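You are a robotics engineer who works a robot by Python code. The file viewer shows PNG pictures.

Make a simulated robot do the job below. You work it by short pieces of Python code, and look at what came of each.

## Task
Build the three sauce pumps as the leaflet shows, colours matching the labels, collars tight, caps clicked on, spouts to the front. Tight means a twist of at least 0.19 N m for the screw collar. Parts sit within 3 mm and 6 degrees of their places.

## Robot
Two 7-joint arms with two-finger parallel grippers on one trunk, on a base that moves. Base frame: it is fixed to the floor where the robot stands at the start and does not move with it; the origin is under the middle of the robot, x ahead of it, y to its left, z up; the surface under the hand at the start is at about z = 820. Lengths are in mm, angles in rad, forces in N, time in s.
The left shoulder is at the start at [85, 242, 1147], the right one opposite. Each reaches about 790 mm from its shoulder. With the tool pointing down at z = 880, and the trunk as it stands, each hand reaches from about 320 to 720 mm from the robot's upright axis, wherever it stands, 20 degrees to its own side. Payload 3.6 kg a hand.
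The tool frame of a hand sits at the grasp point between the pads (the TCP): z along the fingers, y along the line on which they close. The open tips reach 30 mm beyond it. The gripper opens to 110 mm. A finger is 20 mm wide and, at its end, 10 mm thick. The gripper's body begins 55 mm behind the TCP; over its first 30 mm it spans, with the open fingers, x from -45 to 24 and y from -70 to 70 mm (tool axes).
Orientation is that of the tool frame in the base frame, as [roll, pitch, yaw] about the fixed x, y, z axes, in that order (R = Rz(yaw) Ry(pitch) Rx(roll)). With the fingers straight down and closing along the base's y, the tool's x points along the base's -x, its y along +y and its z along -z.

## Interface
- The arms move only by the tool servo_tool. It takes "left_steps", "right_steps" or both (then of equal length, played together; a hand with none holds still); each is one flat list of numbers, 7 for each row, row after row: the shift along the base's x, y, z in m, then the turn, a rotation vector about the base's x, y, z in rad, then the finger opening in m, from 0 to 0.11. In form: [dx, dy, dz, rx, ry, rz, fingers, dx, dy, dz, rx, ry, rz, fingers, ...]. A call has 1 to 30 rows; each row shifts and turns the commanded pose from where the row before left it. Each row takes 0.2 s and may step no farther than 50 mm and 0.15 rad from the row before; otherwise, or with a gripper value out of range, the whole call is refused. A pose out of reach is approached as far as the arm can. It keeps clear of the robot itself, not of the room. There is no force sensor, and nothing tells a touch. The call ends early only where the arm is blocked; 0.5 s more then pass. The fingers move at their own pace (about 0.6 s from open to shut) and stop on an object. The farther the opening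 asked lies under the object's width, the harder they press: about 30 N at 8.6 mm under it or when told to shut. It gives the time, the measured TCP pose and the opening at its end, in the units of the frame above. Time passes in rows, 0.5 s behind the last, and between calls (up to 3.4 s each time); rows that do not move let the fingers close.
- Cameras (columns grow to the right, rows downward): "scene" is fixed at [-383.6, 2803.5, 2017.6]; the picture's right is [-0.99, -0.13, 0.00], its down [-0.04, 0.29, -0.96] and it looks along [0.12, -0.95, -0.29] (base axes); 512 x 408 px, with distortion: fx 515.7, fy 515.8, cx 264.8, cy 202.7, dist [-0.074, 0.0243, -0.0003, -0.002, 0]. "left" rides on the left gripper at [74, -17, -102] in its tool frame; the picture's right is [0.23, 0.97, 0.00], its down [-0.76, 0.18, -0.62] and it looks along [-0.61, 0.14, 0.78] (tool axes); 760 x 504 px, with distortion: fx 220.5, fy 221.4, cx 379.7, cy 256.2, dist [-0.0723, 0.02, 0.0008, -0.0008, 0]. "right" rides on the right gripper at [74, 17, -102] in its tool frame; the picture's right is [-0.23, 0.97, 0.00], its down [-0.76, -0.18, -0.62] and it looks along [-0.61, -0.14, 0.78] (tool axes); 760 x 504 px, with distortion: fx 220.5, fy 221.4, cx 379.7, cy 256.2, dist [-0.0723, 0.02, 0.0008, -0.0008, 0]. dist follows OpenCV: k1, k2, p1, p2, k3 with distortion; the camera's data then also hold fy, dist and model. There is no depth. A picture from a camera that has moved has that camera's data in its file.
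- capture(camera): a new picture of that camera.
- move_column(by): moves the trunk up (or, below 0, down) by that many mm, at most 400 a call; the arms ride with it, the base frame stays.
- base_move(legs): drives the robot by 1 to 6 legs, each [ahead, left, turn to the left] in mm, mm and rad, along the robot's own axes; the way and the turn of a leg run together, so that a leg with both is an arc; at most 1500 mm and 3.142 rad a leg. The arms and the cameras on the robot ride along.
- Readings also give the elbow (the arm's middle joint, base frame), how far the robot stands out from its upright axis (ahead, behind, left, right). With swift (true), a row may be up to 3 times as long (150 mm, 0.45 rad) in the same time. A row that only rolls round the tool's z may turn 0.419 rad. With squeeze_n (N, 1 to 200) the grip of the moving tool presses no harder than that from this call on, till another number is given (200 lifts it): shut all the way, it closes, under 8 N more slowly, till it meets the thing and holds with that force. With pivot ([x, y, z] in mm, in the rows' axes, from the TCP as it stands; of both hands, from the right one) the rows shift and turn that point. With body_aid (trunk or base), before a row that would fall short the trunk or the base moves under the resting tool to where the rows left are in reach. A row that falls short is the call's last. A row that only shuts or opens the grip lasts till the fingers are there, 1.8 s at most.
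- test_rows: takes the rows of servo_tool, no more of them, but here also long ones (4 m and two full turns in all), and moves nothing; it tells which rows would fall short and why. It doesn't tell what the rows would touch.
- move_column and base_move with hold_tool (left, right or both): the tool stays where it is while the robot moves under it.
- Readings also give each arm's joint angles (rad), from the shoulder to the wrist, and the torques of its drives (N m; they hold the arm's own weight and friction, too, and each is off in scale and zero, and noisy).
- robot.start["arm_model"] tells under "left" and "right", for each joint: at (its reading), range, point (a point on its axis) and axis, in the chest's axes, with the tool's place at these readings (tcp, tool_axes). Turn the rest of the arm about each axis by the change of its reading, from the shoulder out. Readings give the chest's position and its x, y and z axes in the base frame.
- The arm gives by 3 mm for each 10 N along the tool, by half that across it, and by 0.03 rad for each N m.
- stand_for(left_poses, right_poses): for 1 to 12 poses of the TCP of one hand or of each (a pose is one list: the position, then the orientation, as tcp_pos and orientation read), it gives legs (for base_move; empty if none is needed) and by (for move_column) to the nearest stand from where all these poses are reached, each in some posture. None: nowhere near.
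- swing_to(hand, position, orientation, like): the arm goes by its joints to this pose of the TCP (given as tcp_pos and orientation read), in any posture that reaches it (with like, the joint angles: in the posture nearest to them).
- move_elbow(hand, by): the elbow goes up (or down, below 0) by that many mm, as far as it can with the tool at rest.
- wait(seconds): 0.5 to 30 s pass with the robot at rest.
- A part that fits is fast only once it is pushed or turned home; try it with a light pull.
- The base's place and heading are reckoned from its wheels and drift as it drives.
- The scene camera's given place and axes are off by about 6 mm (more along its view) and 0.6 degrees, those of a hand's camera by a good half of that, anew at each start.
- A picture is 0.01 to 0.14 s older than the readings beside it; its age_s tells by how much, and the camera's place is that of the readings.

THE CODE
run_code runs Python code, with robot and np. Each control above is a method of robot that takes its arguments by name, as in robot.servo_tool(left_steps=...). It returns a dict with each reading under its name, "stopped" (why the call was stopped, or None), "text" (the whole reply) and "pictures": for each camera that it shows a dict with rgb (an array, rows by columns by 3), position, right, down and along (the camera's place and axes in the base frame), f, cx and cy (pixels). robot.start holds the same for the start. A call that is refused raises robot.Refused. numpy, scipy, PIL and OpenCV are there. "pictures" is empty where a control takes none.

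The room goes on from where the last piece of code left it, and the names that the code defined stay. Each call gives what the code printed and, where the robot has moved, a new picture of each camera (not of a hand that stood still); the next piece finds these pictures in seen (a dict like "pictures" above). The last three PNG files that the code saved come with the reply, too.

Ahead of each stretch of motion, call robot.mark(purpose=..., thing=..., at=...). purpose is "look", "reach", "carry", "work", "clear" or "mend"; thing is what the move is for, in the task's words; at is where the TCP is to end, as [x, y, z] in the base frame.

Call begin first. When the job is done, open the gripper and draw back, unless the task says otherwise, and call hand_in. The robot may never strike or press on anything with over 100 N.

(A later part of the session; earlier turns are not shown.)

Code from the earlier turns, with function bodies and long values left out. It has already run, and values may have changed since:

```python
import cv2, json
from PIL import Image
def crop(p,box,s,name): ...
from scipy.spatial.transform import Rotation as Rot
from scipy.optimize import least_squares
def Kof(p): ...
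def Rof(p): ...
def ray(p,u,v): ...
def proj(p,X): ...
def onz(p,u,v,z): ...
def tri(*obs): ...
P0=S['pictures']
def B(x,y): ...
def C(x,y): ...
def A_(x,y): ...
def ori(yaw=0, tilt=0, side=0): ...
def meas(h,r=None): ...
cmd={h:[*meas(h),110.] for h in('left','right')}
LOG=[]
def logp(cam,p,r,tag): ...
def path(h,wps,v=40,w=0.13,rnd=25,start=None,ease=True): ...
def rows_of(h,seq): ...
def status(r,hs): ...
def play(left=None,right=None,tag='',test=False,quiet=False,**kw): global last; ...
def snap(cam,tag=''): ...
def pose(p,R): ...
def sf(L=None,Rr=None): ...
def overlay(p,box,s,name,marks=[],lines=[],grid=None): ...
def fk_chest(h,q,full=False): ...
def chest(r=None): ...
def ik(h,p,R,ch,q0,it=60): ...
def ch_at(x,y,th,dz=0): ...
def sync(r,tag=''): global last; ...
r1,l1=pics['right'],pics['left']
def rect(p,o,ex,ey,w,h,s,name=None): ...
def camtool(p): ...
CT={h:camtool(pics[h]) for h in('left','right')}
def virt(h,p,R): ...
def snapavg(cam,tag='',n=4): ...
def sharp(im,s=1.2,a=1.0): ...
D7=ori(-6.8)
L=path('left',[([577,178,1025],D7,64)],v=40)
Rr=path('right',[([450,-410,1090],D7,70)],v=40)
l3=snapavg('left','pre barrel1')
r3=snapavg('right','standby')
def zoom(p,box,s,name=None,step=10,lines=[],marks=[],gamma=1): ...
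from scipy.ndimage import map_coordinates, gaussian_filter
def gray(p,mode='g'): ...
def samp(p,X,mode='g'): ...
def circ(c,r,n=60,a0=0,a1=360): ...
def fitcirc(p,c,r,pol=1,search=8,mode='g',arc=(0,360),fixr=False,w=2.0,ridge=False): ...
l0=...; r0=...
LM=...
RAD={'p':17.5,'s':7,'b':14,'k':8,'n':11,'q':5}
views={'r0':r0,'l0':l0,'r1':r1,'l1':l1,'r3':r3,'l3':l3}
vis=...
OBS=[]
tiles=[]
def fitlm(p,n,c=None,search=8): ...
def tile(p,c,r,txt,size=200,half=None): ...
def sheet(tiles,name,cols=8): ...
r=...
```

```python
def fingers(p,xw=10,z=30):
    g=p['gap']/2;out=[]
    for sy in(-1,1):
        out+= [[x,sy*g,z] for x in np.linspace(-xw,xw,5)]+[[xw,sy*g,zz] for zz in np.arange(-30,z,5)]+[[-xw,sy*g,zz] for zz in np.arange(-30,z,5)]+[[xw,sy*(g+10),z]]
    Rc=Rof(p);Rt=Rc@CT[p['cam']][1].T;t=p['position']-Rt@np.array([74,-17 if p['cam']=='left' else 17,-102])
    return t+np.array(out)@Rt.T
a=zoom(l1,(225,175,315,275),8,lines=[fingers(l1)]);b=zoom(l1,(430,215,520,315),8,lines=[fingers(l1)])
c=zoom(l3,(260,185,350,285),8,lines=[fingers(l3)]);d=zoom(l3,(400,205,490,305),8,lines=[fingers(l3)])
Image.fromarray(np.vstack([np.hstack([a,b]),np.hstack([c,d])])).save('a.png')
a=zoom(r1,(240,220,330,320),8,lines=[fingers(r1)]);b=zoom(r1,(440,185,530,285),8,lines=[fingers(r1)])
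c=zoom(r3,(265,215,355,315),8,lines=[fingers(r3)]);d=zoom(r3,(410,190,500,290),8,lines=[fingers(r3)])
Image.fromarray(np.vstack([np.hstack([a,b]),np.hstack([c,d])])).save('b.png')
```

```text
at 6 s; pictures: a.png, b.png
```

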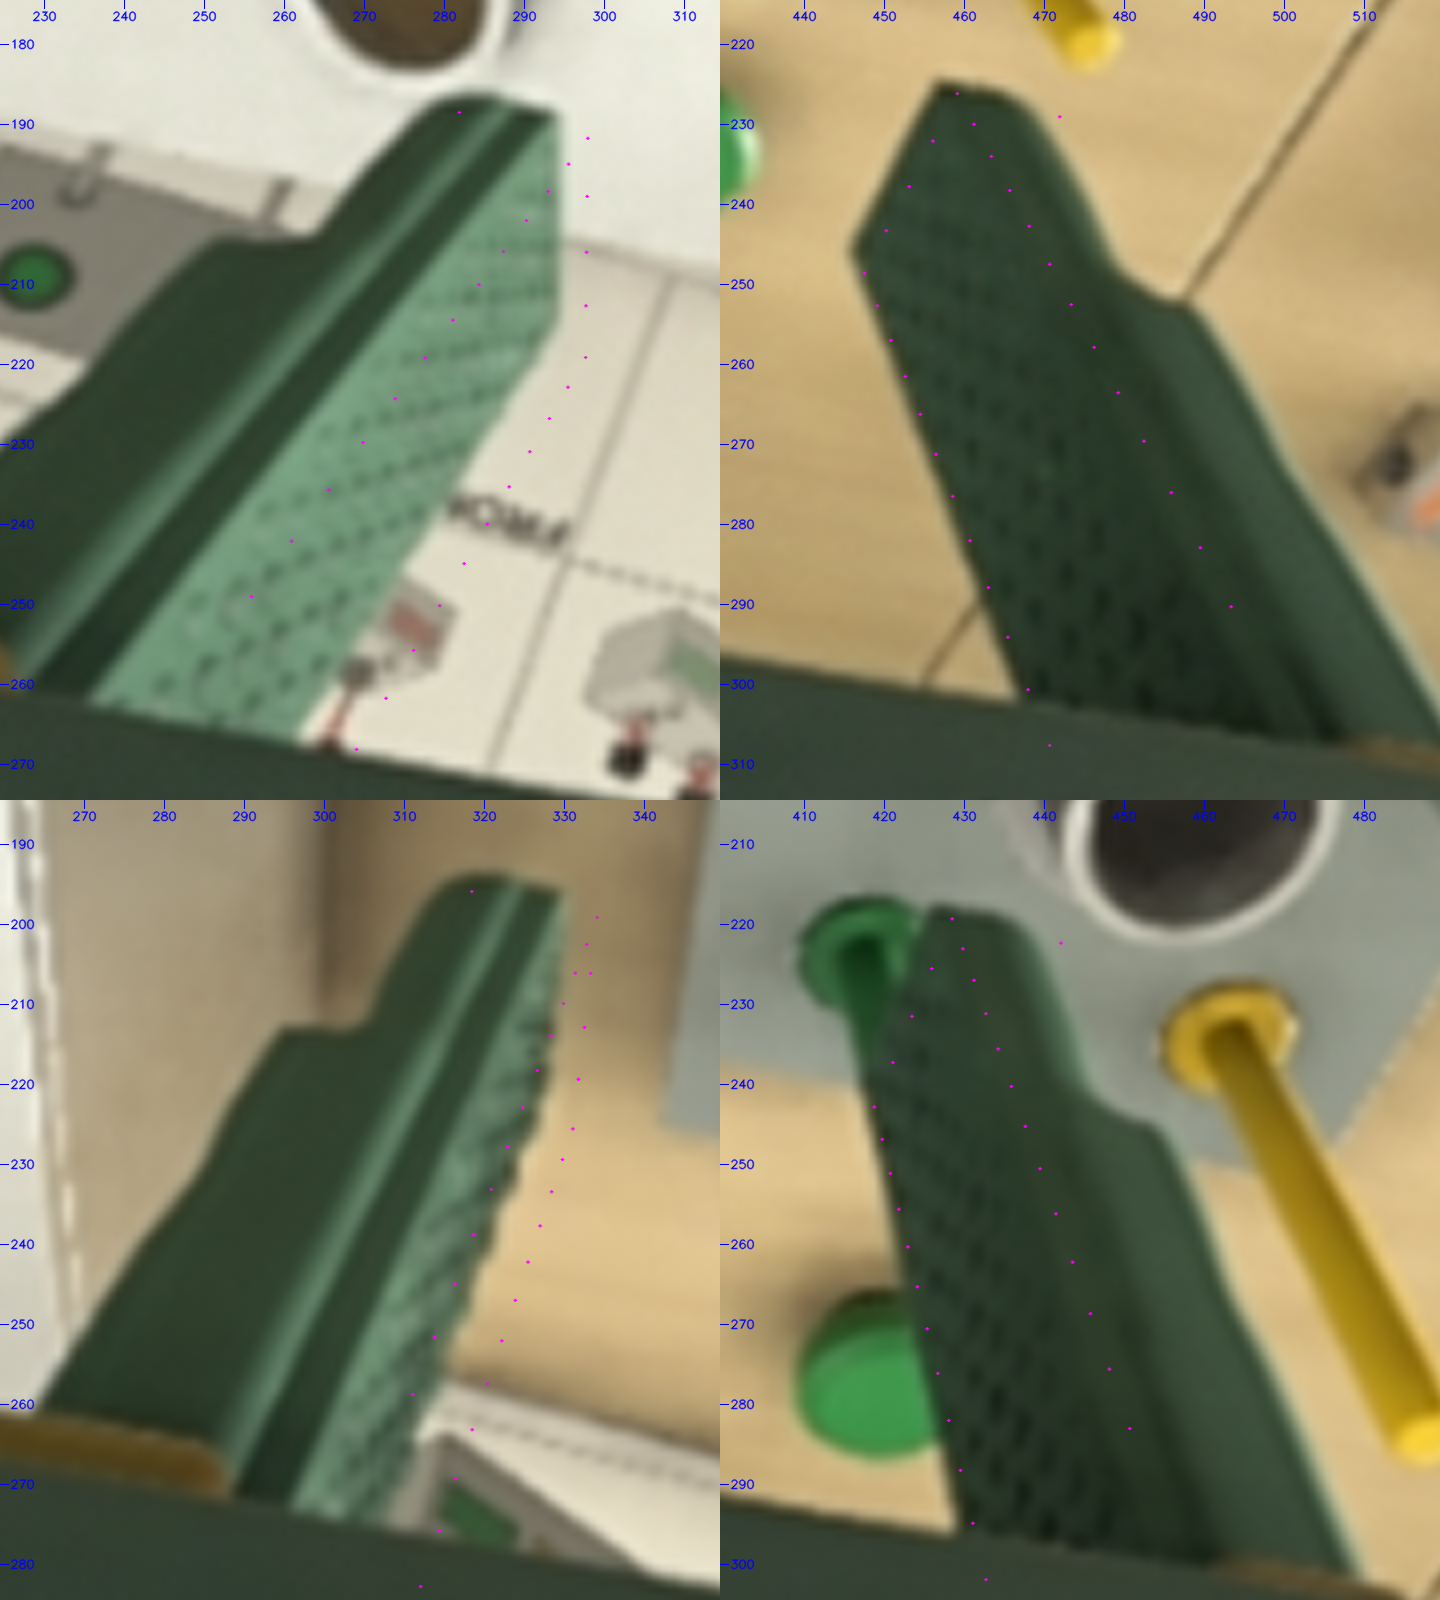

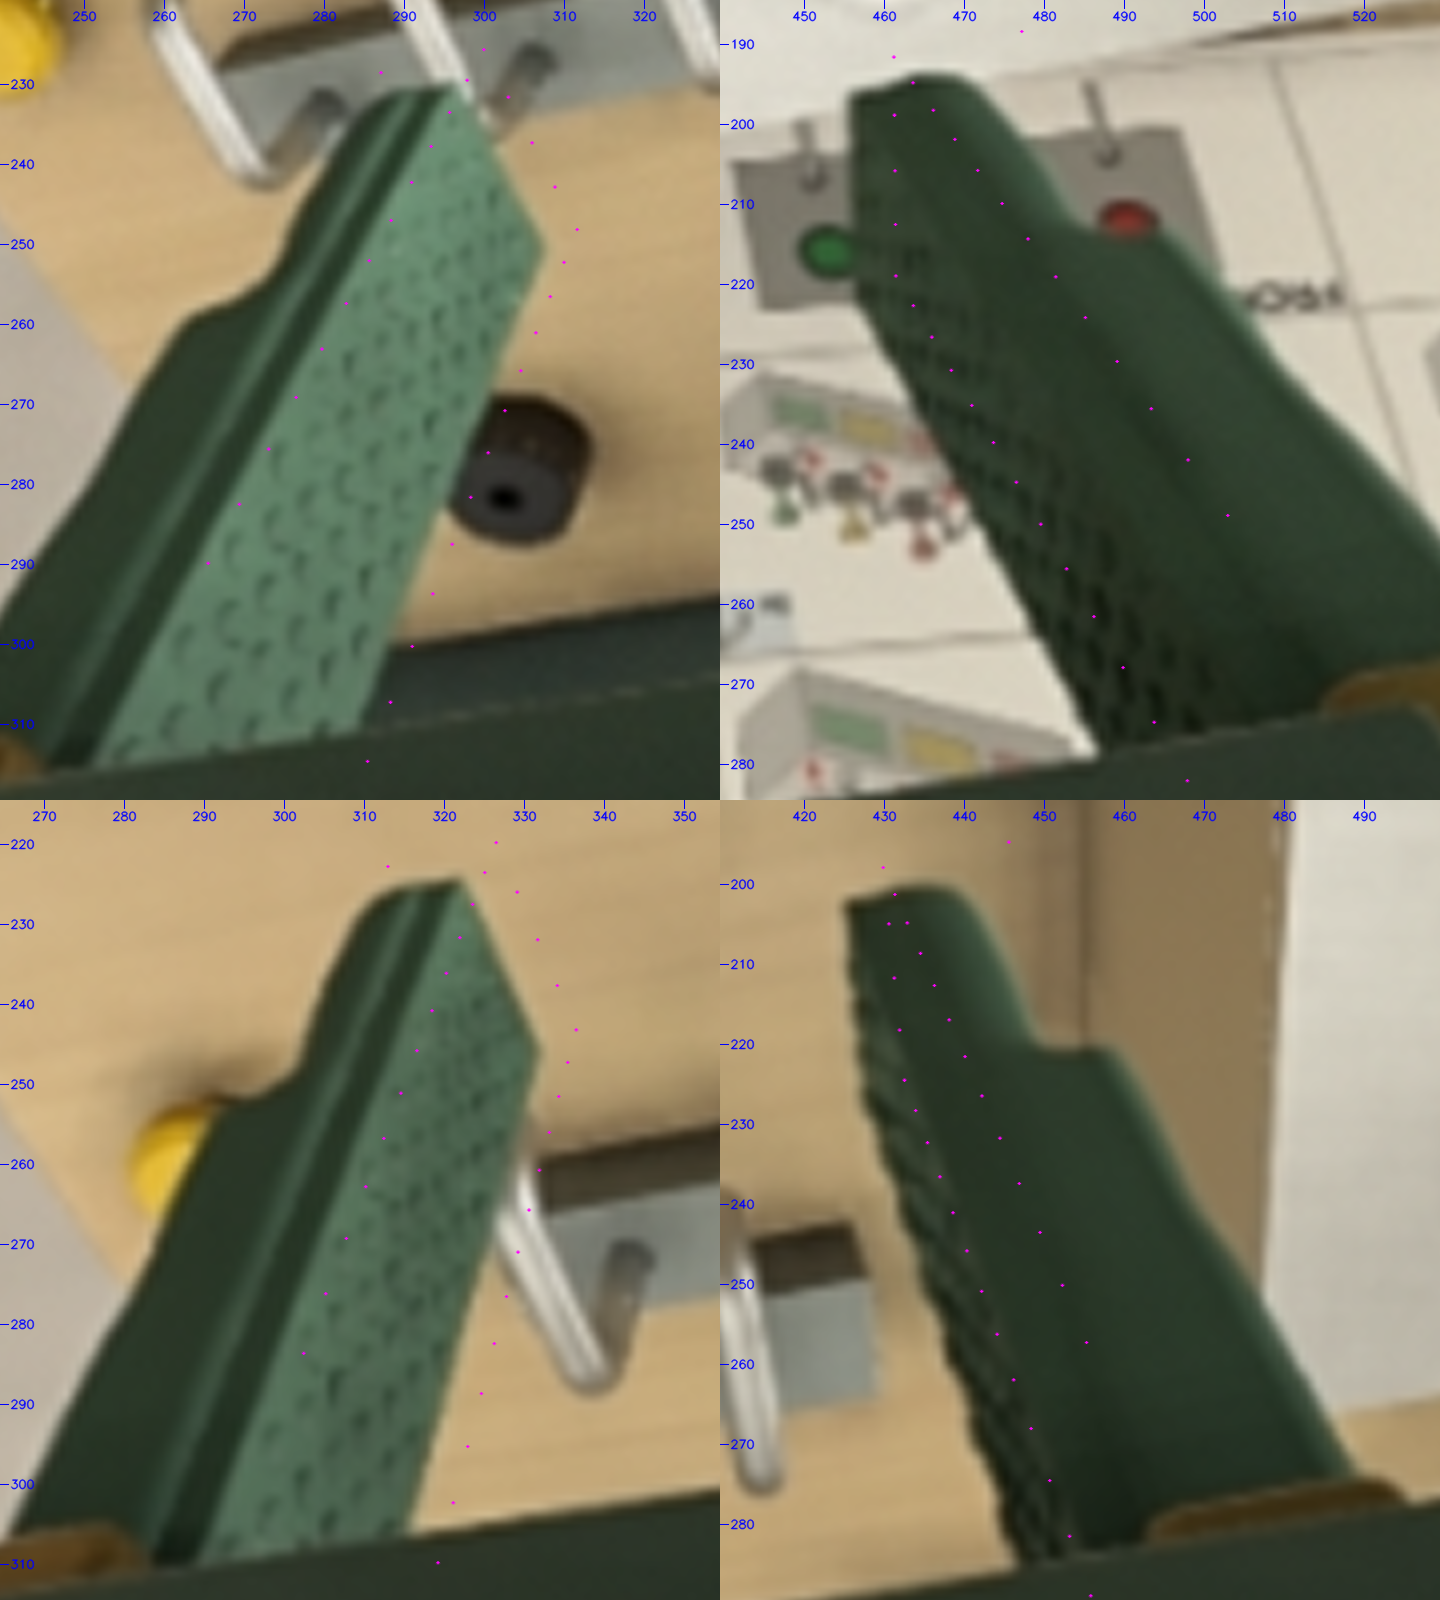

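```python
FO={'left':[(109.8,1,-1,294.1,188.4),(109.8,-1,-1,294.1,214.3),(109.8,1,1,456.6,224.4),(109.8,-1,1,445.8,245.8),(64,1,-1,329.9,195.8),(64,1,1,425.8,217.6)],
'right':[(109.8,1,-1,296,229.9),(109.8,-1,-1,307.8,250.8),(109.8,1,1,455.5,196),(109.8,-1,1,456,221.4),(70.1,1,-1,322.1,224.3),(70.1,-1,-1,332.1,245.8),(70.1,1,1,424.9,202.1)]}
FE={'left':[(109.8,1,-1,235.8,262.3),(109.8,-1,-1,261.6,267),(109.8,-1,1,467,302),(64,-1,1,429.3,295.8),(64,1,-1,295.9,272)],
'right':[(109.8,1,-1,251,315.1),(109.8,-1,-1,284.3,310.8),(109.8,-1,1,487,278.9),(70.1,1,-1,288.9,309.5),(70.1,-1,-1,315.5,305.8)]}
MP={'left':np.array([74,-17,-102.]),'right':np.array([74,17,-102.])}
MR={h:Rot.from_matrix([camtool(x)[1] for x in LOG if x['cam']==h]).mean().as_matrix() for h in MP}
def toolcam(p):
    Rt=Rof(p)@MR[p['cam']].T;return np.array(p['position'])-Rt@MP[p['cam']],Rt
def toolobs(p):
    t,Rt=toolcam(p);return (t+p['tcp'])/2,Rot.from_matrix([Rt,p['R']]).mean().as_matrix()
def mk(h,t,R,he,src=None):
    M=R@Rot.from_rotvec(he[3:]).as_matrix()@MR[h]
    d=dict(src) if src else {k:P0[h][k] for k in('f','fy','cx','cy','dist')}
    d.update(position=t+R@(MP[h]+he[:3]),right=M[:,0],down=M[:,1],along=M[:,2],T=t,RT=R);return d
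HE={'left':np.zeros(6),'right':np.zeros(6)}
SIG={'p':.35,'s':.45,'b':.2,'k':.5,'n':.3,'q':.5}
def BA(verbose=True):
    global CAL,FW
    vn=[v for v in views if any(o[0]==v for o in OBS)];ln=[n for n in LM if sum(o[1]==n for o in OBS)>=2]
    base={v:toolobs(views[v]) for v in vn}
    byv={v:[o for o in OBS if o[0]==v and o[1] in ln] for v in vn}
    x0=np.r_[HE['left'],HE['right'],np.zeros(3),[10,30,0],np.zeros(6*len(vn)),np.ravel([LM[n] for n in ln])]
    def unpack(x):
        he={'left':x[:6],'right':x[6:12]};cams={}
        for i,v in enumerate(vn):
            t,R=base[v];e=x[18+6*i:24+6*i];t=t+e[:3];R=Rot.from_rotvec(e[3:]).as_matrix()@R
            if views[v]['tag']=='start':
                Rz=Rot.from_rotvec([0,0,x[14]]).as_matrix();t=Rz@t+[x[12],x[13],0];R=Rz@R
            cams[v]=mk(views[v]['cam'],t,R,he[views[v]['cam']],views[v])
        return he,cams,dict(zip(ln,x[18+6*len(vn):].reshape(-1,3)))
    def res(x,parts=False):
        he,cams,lm=unpack(x);o=[];f=[]
        for v in vn:
            ob=byv[v]
            if ob: o.append(((proj(cams[v],[lm[a[1]] for a in ob])-[a[2] for a in ob])/np.array([SIG.get(a[1][0],.4)*(1+max(0,a[3]-.4)*2) for a in ob])[:,None]).ravel())
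        for h in he:
            c=mk(h,np.zeros(3),np.eye(3),he[h])
            f.append((proj(c,[[sx*x[15],sy*(g/2+x[17]),x[16]] for g,sx,sy,u,v in FO[h]])-[a[3:] for a in FO[h]]).ravel()/.4)
            for g,sx,sy,u,v in FE[h]:
                a,b=proj(c,[[sx*x[15],sy*(g/2+x[17]),z] for z in(-15,-35)]);d=(b-a)/np.linalg.norm(b-a);f.append([(d[0]*(v-a[1])-d[1]*(u-a[0]))/.6])
        pr=[x[:12]/np.tile([3,3,3,.008,.008,.008],2),x[12:15]/[4,4,.005],(x[15:18]-[10,30,0])/[.5,.5,.3],x[18:18+6*len(vn)]/np.tile([.7,.7,.7,.002,.002,.002],len(vn))]
        for grp in(('pR','pM','pG'),('sR','sM','sG'),('b1','b2','b3'),('k1','k2','k3'),('n1','n2','n3'),('tR','tM','tG')):
            z=np.array([lm[n][2] for n in grp if n in lm])
            if len(z)>1: pr.append((z-z.mean())/.15)
        if parts: return np.concatenate(o),np.concatenate(f),np.concatenate(pr)
        return np.concatenate(o+f+pr)
    s=least_squares(res,x0,x_scale='jac',loss='soft_l1',f_scale=2,max_nfev=30)
    he,CAL,lm=unpack(s.x);HE.update(he);LM.update(lm);FW=s.x[15:18]
    if verbose:
        sd=np.sqrt(np.diag(np.linalg.inv(s.jac.T@s.jac)))
        print('rms',[round(float(np.sqrt(np.mean(a**2))),2) for a in res(s.x,True)],'base',s.x[12:14],np.degrees(s.x[14]),'finger',FW)
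        for i,h in enumerate(he): print(h,he[h][:3],np.degrees(he[h][3:]),'sd',sd[6*i:6*i+3],np.degrees(sd[6*i+3:6*i+6]))
        for v in vn:
            p=views[v];T=CAL[v]['T'];print(v,'fit-reading',T-p['tcp'],'fit-cam',T-toolcam(p)[0],'fit-cmd',T-p['cmd'][0] if 'cmd' in p else '','rot',np.degrees(Rot.from_matrix(CAL[v]['RT']@(p['cmd'][1] if 'cmd' in p else p['R']).T).as_rotvec()))
        for i,n in enumerate(ln): print(n,lm[n],sd[18+6*len(vn)+3*i:][:3])
BA()
```

```text
rms [0.27, 0.61, 0.48] base [0.61 0.67] -0.08038253051311742 finger [ 9.54 30.04  0.47]
left [-0.51  3.09 -0.78] [ 0.38 -0.42 -0.13] sd [0.52 0.31 0.86] [0.09 0.18 0.1 ]
right [ 2.45  3.64 -0.6 ] [-0.14 -0.24  0.03] sd [0.51 0.32 0.86] [0.09 0.16 0.09]
r0 fit-reading [0.91 0.11 0.72] fit-cam [-0.12 -0.3  -0.83] fit-cmd  rot [ 0.01  0.   -0.07]
l0 fit-reading [ 0.82 -0.11  0.43] fit-cam [1.25 0.59 0.33] fit-cmd  rot [-0.13  0.01 -0.15]
r1 fit-reading [ 0.63  0.31 -0.53] fit-cam [-1.62 -0.35 -0.27] fit-cmd  rot [-0.04  0.02  0.06]
l1 fit-reading [ 0.05 -1.33 -0.69] fit-cam [0.88 1.36 0.18] fit-cmd  rot [ 0.1  -0.01  0.06]
r3 fit-reading [ 1.51  0.51 -0.2 ] fit-cam [-0.86 -0.48  0.96] fit-cmd [ 0.31 -1.19  0.  ] rot [ 0.12 -0.08  0.17]
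l3 fit-reading [-0.51 -0.58  0.21] fit-cam [-0.12  0.52 -0.31] fit-cmd [-0.21 -0.78 -1.19] rot [-0.09 -0.2  -0.06]
pR [630.23   3.08 952.14] [0.86 0.56 1.15]
pM [ 615.19 -121.08  952.13] [0.87 0.61 1.15]
pG [ 599.83 -245.13  952.13] [0.96 0.65 1.16]
sR [560.98  11.58 964.53] [0.78 0.57 1.11]
sM [ 545.78 -112.34  964.48] [0.8  0.59 1.11]
sG [ 530.37 -236.4   964.5 ] [0.88 0.64 1.12]
b1 [576.56 180.67 940.27] [0.85 0.56 1.28]
b2 [585.65 254.96 940.29] [0.92 0.71 1.3 ]
b3 [594.79 329.33 940.28] [1.   0.93 1.3 ]
k1 [ 414.36 -156.15  834.63] [1.03 0.8  1.55]
k2 [421.73 -96.46 834.63] [1.02 0.82 1.55]
k3 [429.14 -37.01 834.62] [1.02 0.84 1.55]
n1 [497.46 190.67 881.71] [0.91 0.63 1.78]
n2 [506.57 265.21 881.71] [0.97 0.82 1.78]
n3 [515.84 340.1  881.71] [1.05 1.18 1.79]
at 6 s; pictures: none, as the robot has not moved
```

```python
c3,c1,cr1,cr3,cr0,cl0=[CAL[k] for k in('l3','l1','r1','r3','r0','l0')]
print('table corner',tri((cr1,121.5,90),(cr3,162,98.5),(cr0,111,130.5)))
print('rack corner',tri((c3,567,101.5),(c1,528.5,91.5),(cr0,140+1487/3-.33,80+94/3-.33)))
for n in('b1','b2','b3','pR'):
    print(n,fitlm(c3,n,search=2), fitcirc(c3,LM[n],16 if n[0]=='b' else 21,-1,0,w=1.5))
for n in('pR','pM','pG'): print(n,fitlm(cr1,n,search=2))
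L=[]
for n in('b1','b2','b3'):
    c=LM[n];L+=[circ(c,15.7,30),circ(c-[0,0,15],15.7,30),circ(c-[0,0,15],21,40),circ([c[0],c[1],838],15.7,30)]
zoom(c3,(350,130,560,250),7,'a.png',lines=L)
zoom(cr1,(570,20,760,150),8,'b.png',lines=L)
print(tri((c3,363.3,260.8),(c1,388.5,200),(cr1,642,138.5)))
```

```text
table corner (array([ 280.84, -681.18,  815.63]), [2.2, 2.0, 0.7])
rack corner (array([490.7 , 378.65, 837.14]), [0.6, 0.5, 0.9])
b1 (array([576.58, 180.71, 940.27]), np.float64(13.497958939457083), 0.19294195273879622) (array([576.56, 180.47, 940.27]), np.float64(16.021896248567195), 0.2783772946947376)
b2 (array([585.66, 254.93, 940.29]), np.float64(13.49876958503483), 0.15002821781646242) (array([585.68, 254.82, 940.29]), np.float64(16.069911249539047), 0.10857439233911195)
b3 (array([594.79, 329.26, 940.28]), np.float64(13.482948741660273), 0.126215430117884) (array([594.81, 329.11, 940.28]), np.float64(16.11293015454653), 0.3007129989753741)
pR (array([630.15,   3.06, 952.14]), np.float64(16.34429204318044), 0.3204706988437788) (array([630.72,   2.11, 952.14]), np.float64(20.902107946358253), 0.28242779705468185)
pR (array([630.31,   3.22, 952.14]), np.float64(16.547207919463652), 0.37174921904913116)
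pM (array([ 615.15, -120.81,  952.13]), np.float64(16.53481287347364), 0.32778898403898077)
pG (array([ 600.07, -245.19,  952.13]), np.float64(16.766410492064995), 0.3646866140519748)
(array([655.7 , 170.89, 948.03]), [1.4, 0.8, 0.6])
at 6 s; pictures: a.png, b.png
```

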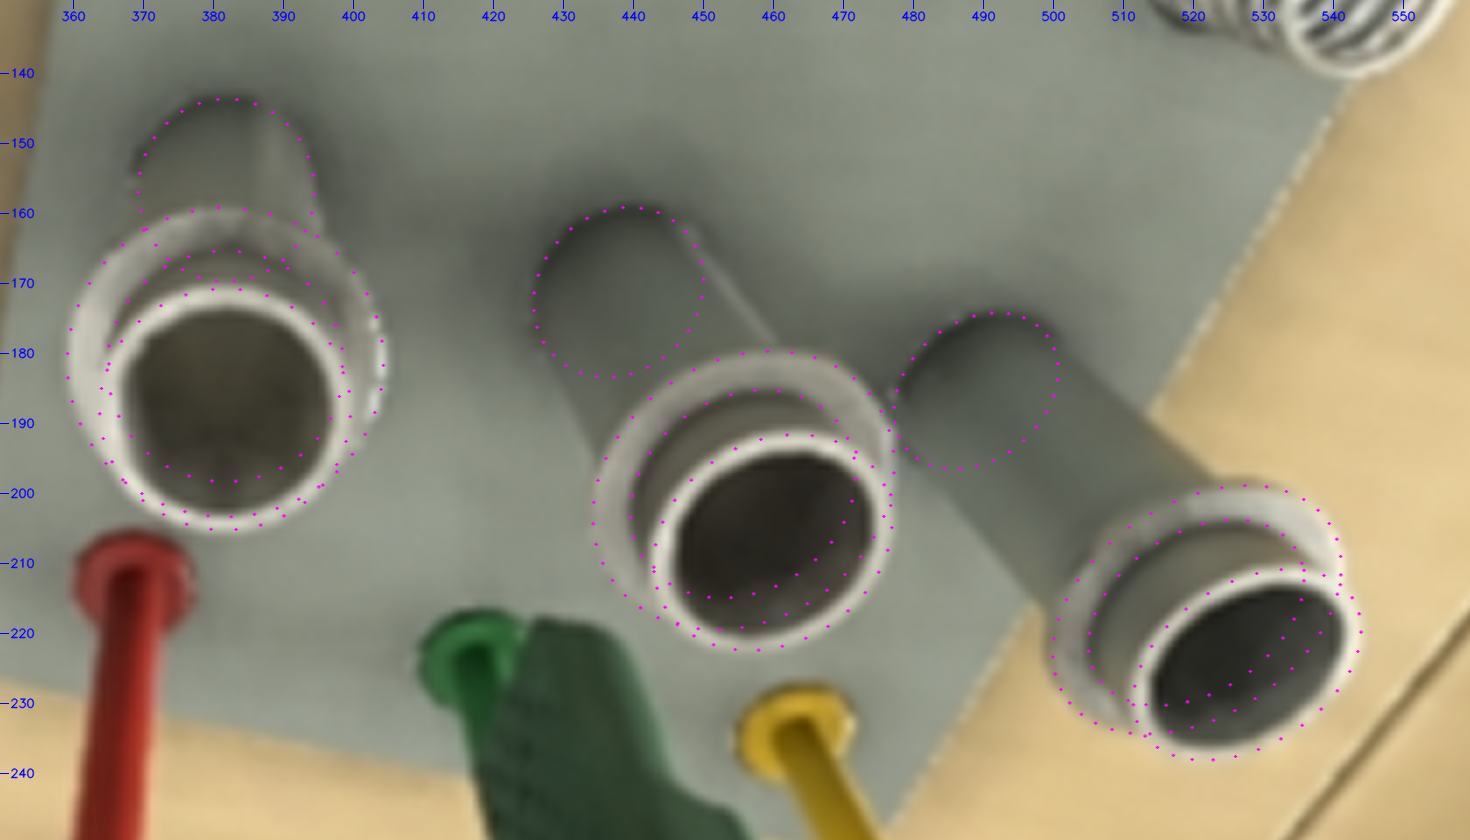

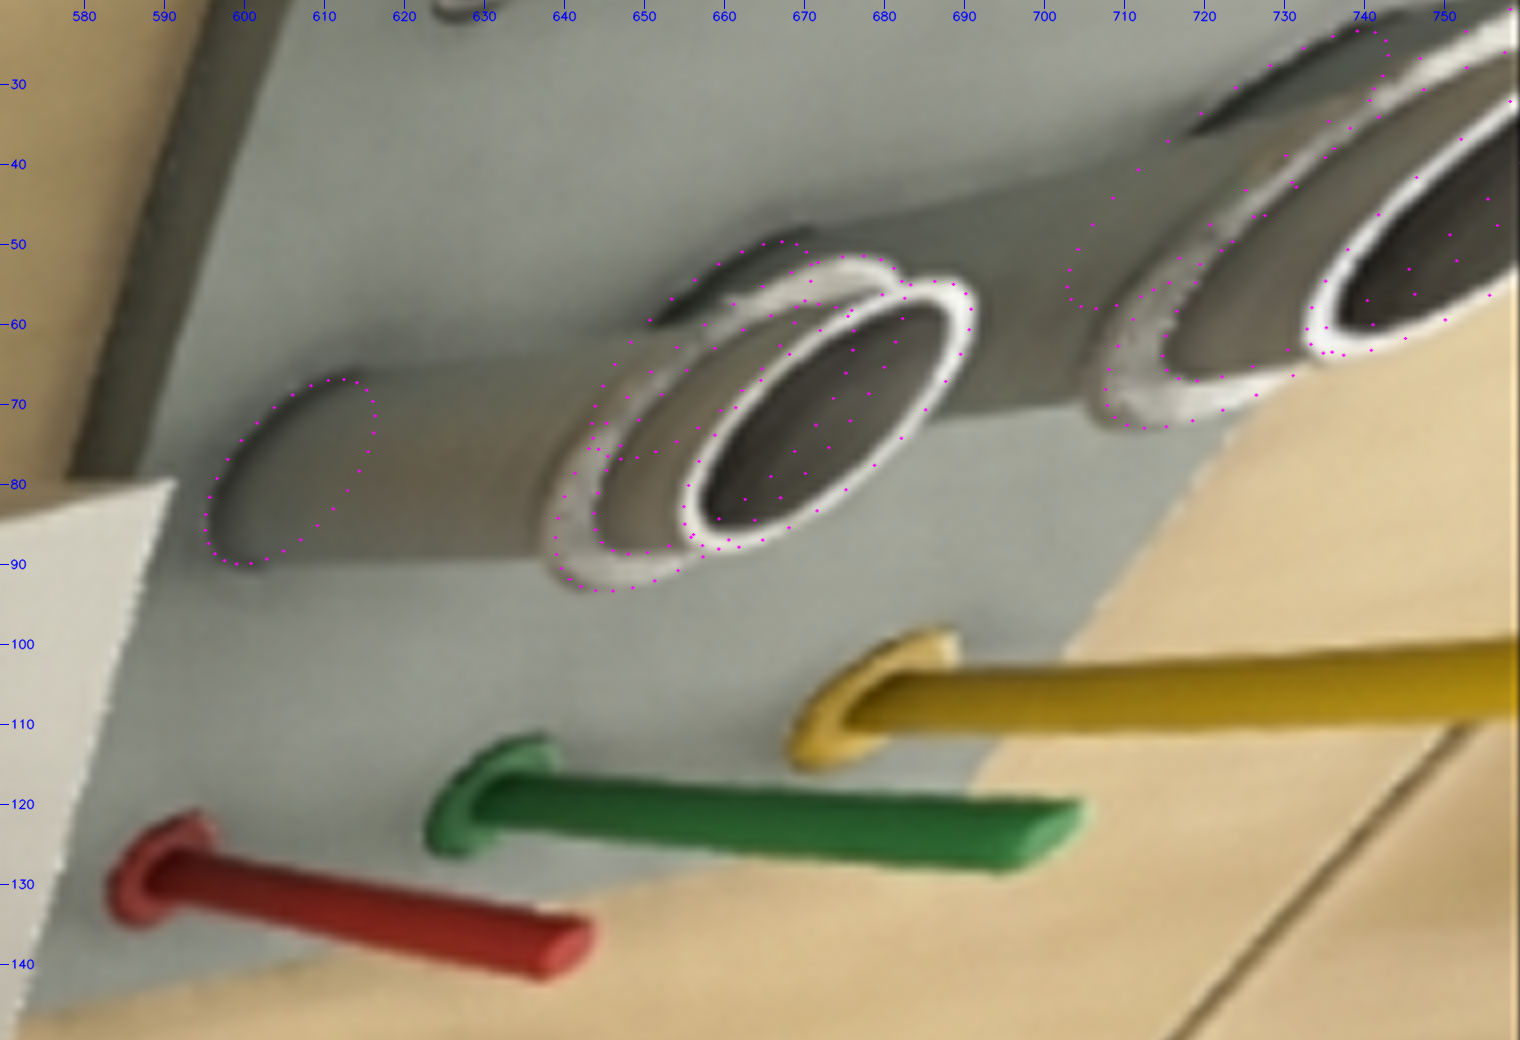

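```python
OFF={'left':np.array([-.2,-.8,-1.2]),'right':np.array([.3,-1.2,0.])}   # actual minus commanded
def hold(h,g,n=1): return [(cmd[h][0].copy(),cmd[h][1],g)]*n
def grip(h,g,**kw): return play(**{h:hold(h,g)},**kw)
DL=Rot.from_rotvec(np.radians([.07,.15,0])).as_matrix()@D7
tp=LM['b1']+[0,0,17]-OFF['left']
robot.mark(purpose='reach',thing='pump barrel',at=list(tp))
play(left=path('left',[(tp,DL,50)],v=25))
l4=snapavg('left','at barrel1')
zoom(l4,(290,150,480,300),6,'a.png');
```

```text
t=7.5 left tcp [577.9 181.3 957.2] err [ 1.14 -0.17 -1.27] rot [ 0.03 -0.05  0.06] gap 49.9 j [ 1.91  1.16 -1.75  2.13  2.18 -1.83  1.53] tq [11.34 -1.64  6.73 -1.51  0.11  0.15  0.15]
at 7 s; pictures: scene, left, a.png
```

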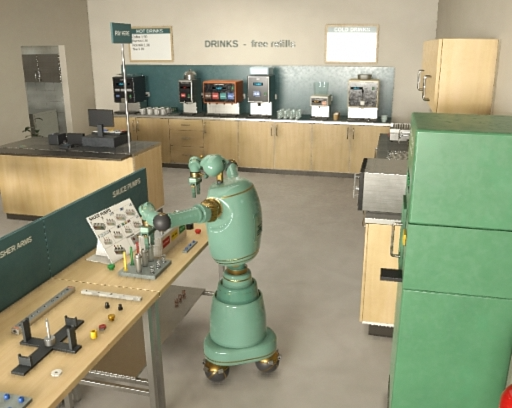

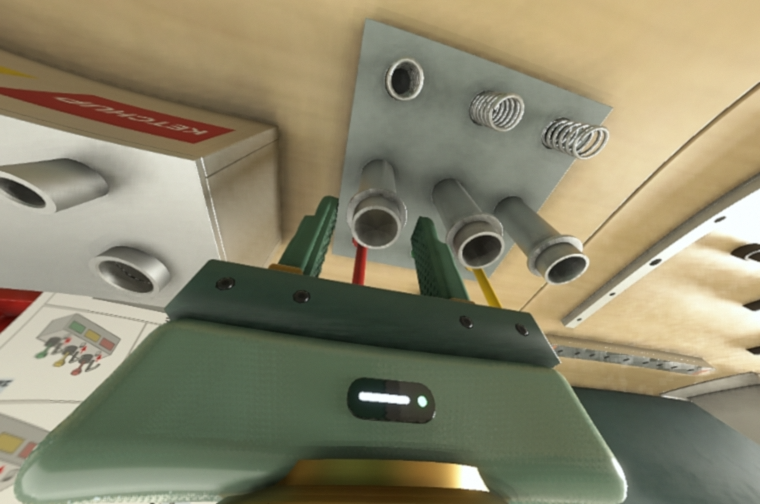

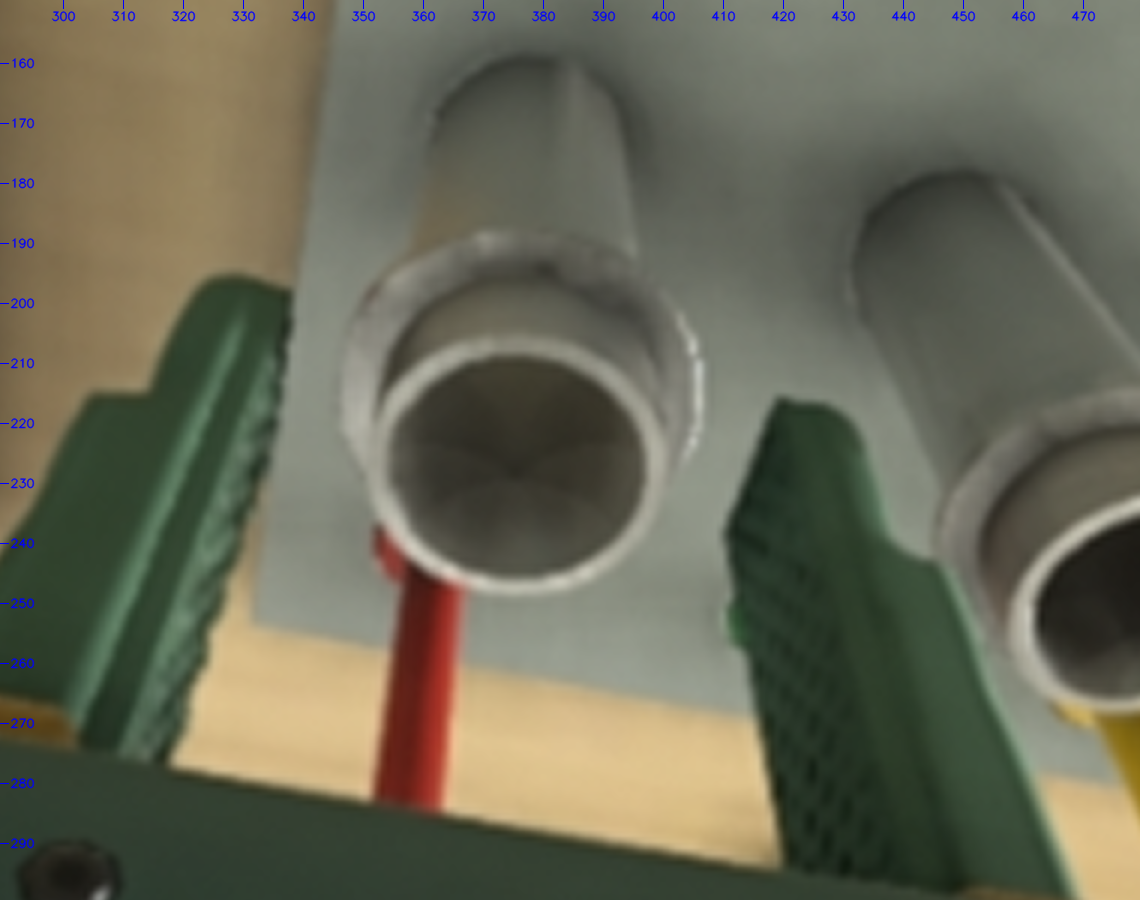

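```python
def addview(vn,p,names,search=4,show='a.png',solve=True,verbose=False):
    views[vn]=p;t,R=toolobs(p);c=mk(p['cam'],t,R,HE[p['cam']],p);tl=[]
    OBS[:]=[o for o in OBS if o[0]!=vn]
    for n in names.split():
        cc,r,e=fitlm(c,n,search=search);OBS.append([vn,n,proj(c,cc)[0],e]);tl.append(tile(c,cc,r,f'{n} r{r:.1f} e{e:.2f}',160))
    if show: sheet(tl,show,min(8,len(tl)))
    if solve: BA(verbose);return CAL[vn]
RAD.update(p=16.6,s=6.6,b=13.5,n=10.6)
c4=addview('l4',l4,'b1 b2 b3 n1 n2 n3 pR',verbose=True)
def intool(c,X): return c['RT'].T@(np.array(X)-c['T'])
print('b1 in tool',intool(c4,LM['b1']))
```

```text
rms [0.29, 0.6, 0.49] base [0.6  0.87] -0.08023551194013798 finger [ 9.54 30.03  0.47]
left [-0.47  3.08 -0.75] [ 0.38 -0.44 -0.13] sd [0.5  0.29 0.85] [0.09 0.17 0.1 ]
right [ 2.51  3.7  -0.53] [-0.13 -0.27  0.05] sd [0.51 0.31 0.85] [0.09 0.16 0.09]
r0 fit-reading [0.89 0.23 0.7 ] fit-cam [-0.13 -0.18 -0.85] fit-cmd  rot [ 0.01  0.   -0.07]
l0 fit-reading [0.82 0.18 0.44] fit-cam [1.24 0.88 0.34] fit-cmd  rot [-0.14 -0.   -0.15]
r1 fit-reading [ 0.66  0.4  -0.56] fit-cam [-1.59 -0.26 -0.29] fit-cmd  rot [-0.04  0.02  0.05]
l1 fit-reading [ 0.14 -1.28 -0.57] fit-cam [0.97 1.41 0.3 ] fit-cmd  rot [ 0.11 -0.04  0.04]
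r3 fit-reading [ 1.52  0.52 -0.18] fit-cam [-0.85 -0.48  0.97] fit-cmd [ 0.32 -1.18  0.02] rot [ 0.13 -0.09  0.17]
l3 fit-reading [-0.37 -0.43  0.2 ] fit-cam [ 0.03  0.66 -0.33] fit-cmd [-0.07 -0.63 -1.2 ] rot [-0.1  -0.25 -0.09]
l4 fit-reading [-0.55 -0.34  0.05] fit-cam [ 0.04 -0.28 -0.21] fit-cmd [ 0.59 -0.51 -1.22] rot [0.06 0.12 0.06]
pR [630.45   3.01 952.15] [0.73 0.5  1.05]
pM [ 615.39 -121.09  952.12] [0.79 0.56 1.06]
pG [ 600.01 -245.14  952.13] [0.9  0.61 1.06]
sR [561.22  11.6  964.41] [0.68 0.52 1.04]
sM [ 545.97 -112.33  964.37] [0.73 0.55 1.04]
sG [ 530.56 -236.4   964.39] [0.84 0.62 1.04]
b1 [576.94 180.82 939.88] [0.7  0.45 1.13]
b2 [586.05 255.27 939.88] [0.75 0.57 1.14]
b3 [595.25 329.74 939.87] [0.82 0.77 1.14]
k1 [ 414.59 -156.16  834.39] [0.96 0.76 1.45]
k2 [421.98 -96.45 834.39] [0.94 0.77 1.45]
k3 [429.41 -37.   834.38] [0.93 0.8  1.45]
n1 [497.91 190.88 881.53] [0.73 0.51 1.54]
n2 [507.01 265.4  881.53] [0.78 0.69 1.53]
n3 [516.27 340.52 881.55] [0.84 1.03 1.54]
b1 in tool [ 0.31 -0.22 17.37]
at 7 s; pictures: a.png
```

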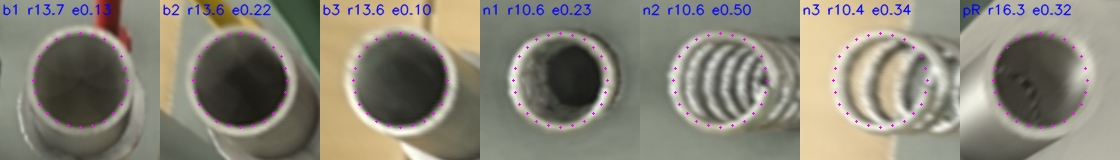

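```python
OFF['left']=np.array([.4,-.55,-1.2])
r=grip('left',0,squeeze_n=25)
p=cmd['left'][0];tp=np.r_[LM['pR'][:2],1100]-OFF['left']
robot.mark(purpose='carry',thing='pump barrel',at=list(tp))
seq=path('left',[(p+[0,0,25],None,0)],v=12,ease=False)
seq+=path('left',[(p+[0,0,160],None,0),(tp+[0,0,12],None,0),(tp,None,0)],v=38,rnd=30,start=seq[-1])
play(left=seq)
l5=snapavg('left','hover R');r5=snapavg('right','hover R')
zoom(l5,(300,100,460,270),7,'a.png');zoom(r5,(600,100,760,300),5,'b.png');
```

```text
t=8.6 left tcp [577.7 181.5 957.6] err [ 0.94  0.03 -0.87] rot [-0.16 -0.14 -0.05] gap 31.6 j [ 1.91  1.17 -1.74  2.13  2.18 -1.83  1.53] tq [ 9.98 -0.51  6.47 -1.75 -0.12  0.06  0.08]
 t=11.7 left tcp [ 629.6    2.2 1101. ] err [-0.45 -1.36 -0.2 ] rot [ 0.01 -0.22 -0.11] gap 31.6 j [ 2.19  0.53 -1.7   1.66  2.61 -2.    1.78] tq [16.17  0.15  7.43 -3.57  0.12  0.21  0.09]
at 12 s; pictures: scene, left, a.png, b.png
```

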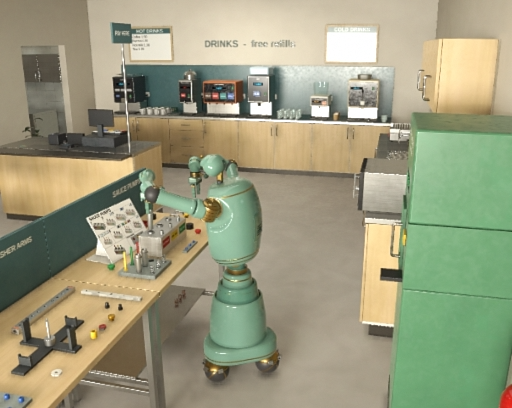

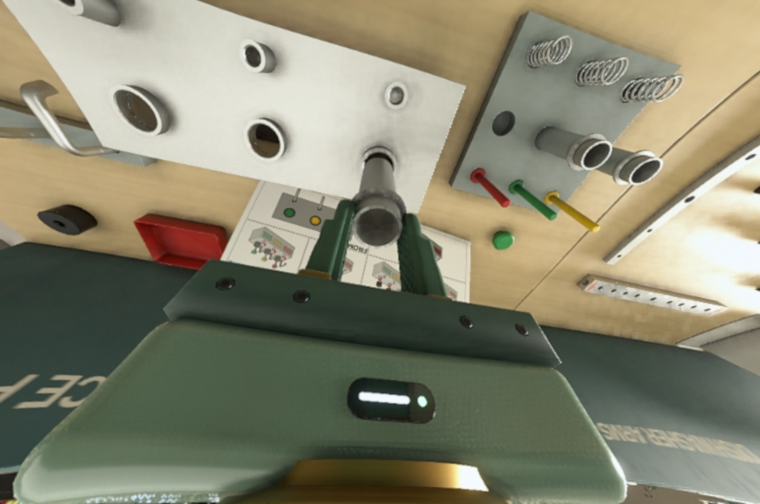

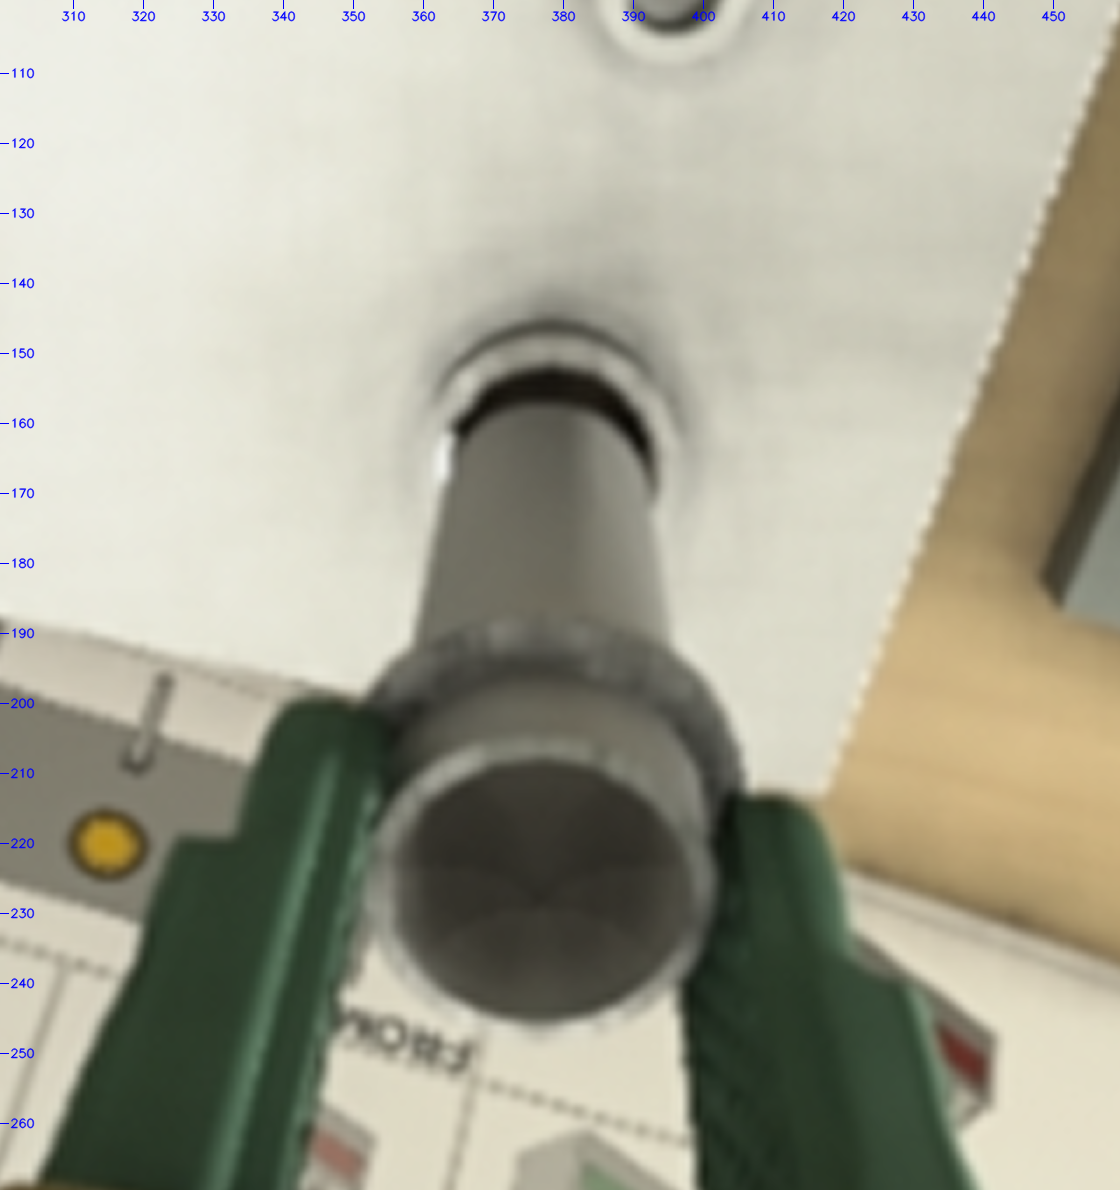

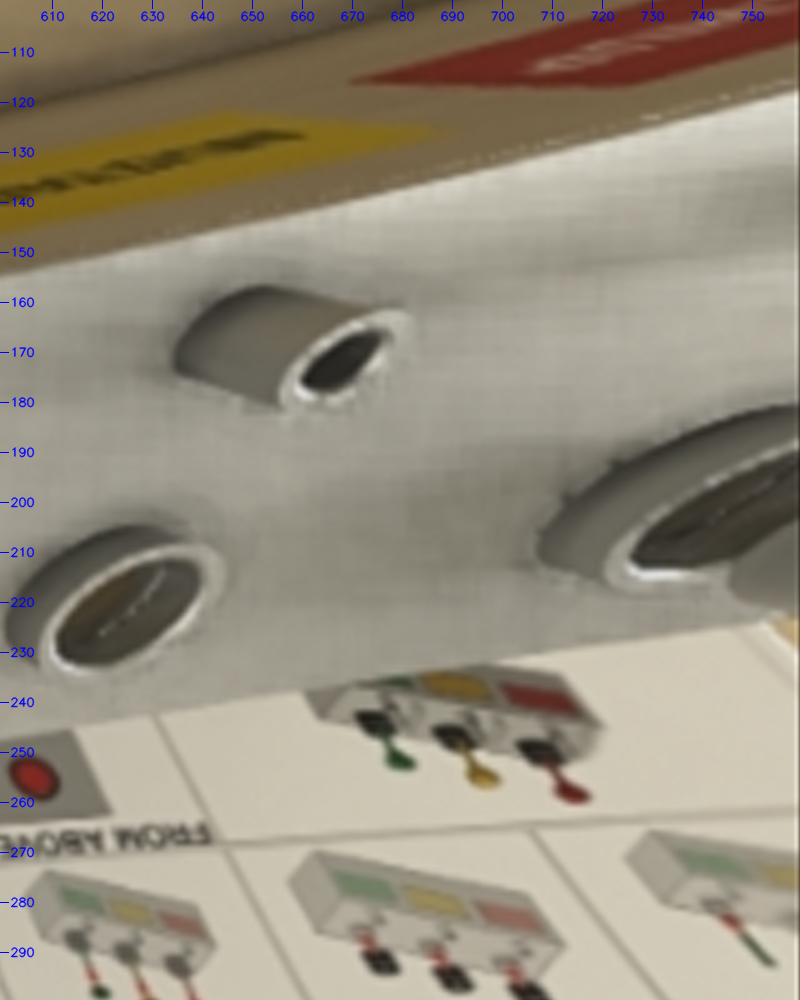

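```python
del LM['b1'];OBS[:]=[o for o in OBS if o[1]!='b1' ] if False else OBS;LM['b1']=np.array([576.94,180.82,939.88])
addview('r5',r5,'pM pG sM sG k1 k2',solve=False,show=None)
c5=addview('l5',l5,'pM pG sM sR b2 b3 n1 n2 n3',verbose=True);cr5=CAL['r5']
top=c5['T']+c5['RT']@[0.3,0,17.4]
print('T',c5['T'],'top',fitcirc(c5,top,13.5,1,2))
for Lb in(106,110,114,118):
    b=np.r_[top[:2],top[2]-Lb]
    print(Lb,fitcirc(c5,b,15.8,-1,3,arc=(115,235),fixr=True),fitcirc(cr5,b,15.8,1,4,arc=(245,320),fixr=True))
print('port near arc',fitcirc(c5,LM['pR'],16.6,1,0,arc=(115,235),fixr=True),LM['pR'])
b=np.r_[top[:2],top[2]-112]
A=zoom(c5,(350,135,410,195),12,lines=[circ(b,15.8,40),circ(LM['pR'],16.6,40)]);Bz=zoom(cr5,(700,175,760,235),12,lines=[circ(b,15.8,40),circ(LM['pR'],16.6,40)])
Image.fromarray(np.hstack([A,Bz])).save('b.png')
```

```text
rms [0.3, 0.6, 0.49] base [0.53 1.01] -0.11002950169450555 finger [ 9.54 30.03  0.47]
left [-0.5   3.02 -0.72] [ 0.36 -0.43 -0.15] sd [0.49 0.27 0.85] [0.08 0.16 0.09]
right [ 2.46  3.67 -0.58] [-0.13 -0.25  0.04] sd [0.5  0.29 0.85] [0.08 0.15 0.08]
r0 fit-reading [0.8  0.16 0.68] fit-cam [-0.22 -0.25 -0.88] fit-cmd  rot [ 0.   -0.01 -0.1 ]
l0 fit-reading [0.85 0.1  0.44] fit-cam [1.27 0.8  0.34] fit-cmd  rot [-0.15 -0.   -0.2 ]
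r1 fit-reading [ 0.59  0.31 -0.62] fit-cam [-1.66 -0.35 -0.35] fit-cmd  rot [-0.05  0.02  0.03]
l1 fit-reading [ 0.06 -1.37 -0.61] fit-cam [0.89 1.32 0.26] fit-cmd  rot [ 0.08 -0.05  0.  ]
r3 fit-reading [ 1.48  0.47 -0.28] fit-cam [-0.89 -0.52  0.87] fit-cmd [ 0.28 -1.23 -0.08] rot [ 0.11 -0.08  0.17]
l3 fit-reading [-0.42 -0.53  0.16] fit-cam [-0.02  0.56 -0.36] fit-cmd [-0.12 -0.73 -1.24] rot [-0.12 -0.26 -0.12]
l4 fit-reading [-0.56 -0.44  0.  ] fit-cam [ 0.03 -0.38 -0.26] fit-cmd [ 0.58 -0.61 -1.27] rot [0.05 0.1  0.04]
r5 fit-reading [ 1.09  0.54 -0.38] fit-cam [-1.24 -0.45  0.82] fit-cmd [ 0.09 -1.16 -0.08] rot [0.05 0.08 0.1 ]
l5 fit-reading [-0.65  0.18  0.25] fit-cam [ 1.25  0.6  -0.07] fit-cmd [-1.1  -1.18  0.05] rot [ 0.09 -0.23 -0.01]
pR [630.38   2.9  952.07] [0.7  0.45 1.  ]
pM [ 615.23 -121.27  952.04] [0.71 0.46 1.01]
pG [ 599.75 -245.23  952.05] [0.79 0.5  1.01]
sR [561.04  11.52 964.31] [0.62 0.43 1.  ]
sM [ 545.78 -112.44  964.26] [0.65 0.46 0.99]
sG [ 530.39 -236.51  964.28] [0.75 0.51 1.  ]
b2 [586.05 255.13 939.85] [0.72 0.55 1.07]
b3 [595.25 329.59 939.87] [0.78 0.72 1.08]
k1 [ 414.42 -156.18  834.3 ] [0.87 0.67 1.36]
k2 [421.85 -96.52 834.3 ] [0.86 0.72 1.36]
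k3 [429.26 -37.02 834.29] [0.88 0.76 1.36]
n1 [497.98 190.8  881.44] [0.71 0.49 1.3 ]
n2 [507.04 265.37 881.48] [0.75 0.64 1.3 ]
n3 [516.36 340.43 881.47] [0.81 0.88 1.31]
b1 [576.9  180.71 939.87] [0.67 0.43 1.07]
T [ 628.95    2.38 1101.25] top (array([ 628.15,    2.84, 1083.85]), np.float64(13.76402542482688), 0.1792571258977069)
106 (array([628.46,   1.99, 977.85]), 15.8, 0.23004998126270276) (array([635.17,  -0.78, 977.85]), 15.8, 0.5777167388667632)
110 (array([629.45,   2.08, 973.85]), 15.8, 0.20659625902909126) (array([629.88,  -1.32, 973.85]), 15.8, 0.7011480369313583)
114 (array([630.43,   2.21, 969.85]), 15.8, 0.1902524119956115) (array([626.02,  -3.88, 969.85]), 15.8, 0.42068705521269395)
118 (array([631.41,   2.35, 965.85]), 15.8, 0.20973694980934965) (array([625.08,  -0.27, 965.85]), 15.8, 0.8044712288235399)
port near arc (array([630.39,   2.8 , 952.07]), 16.6, 0.13217507996389488) [630.38   2.9  952.07]
at 12 s; pictures: a.png, b.png
```

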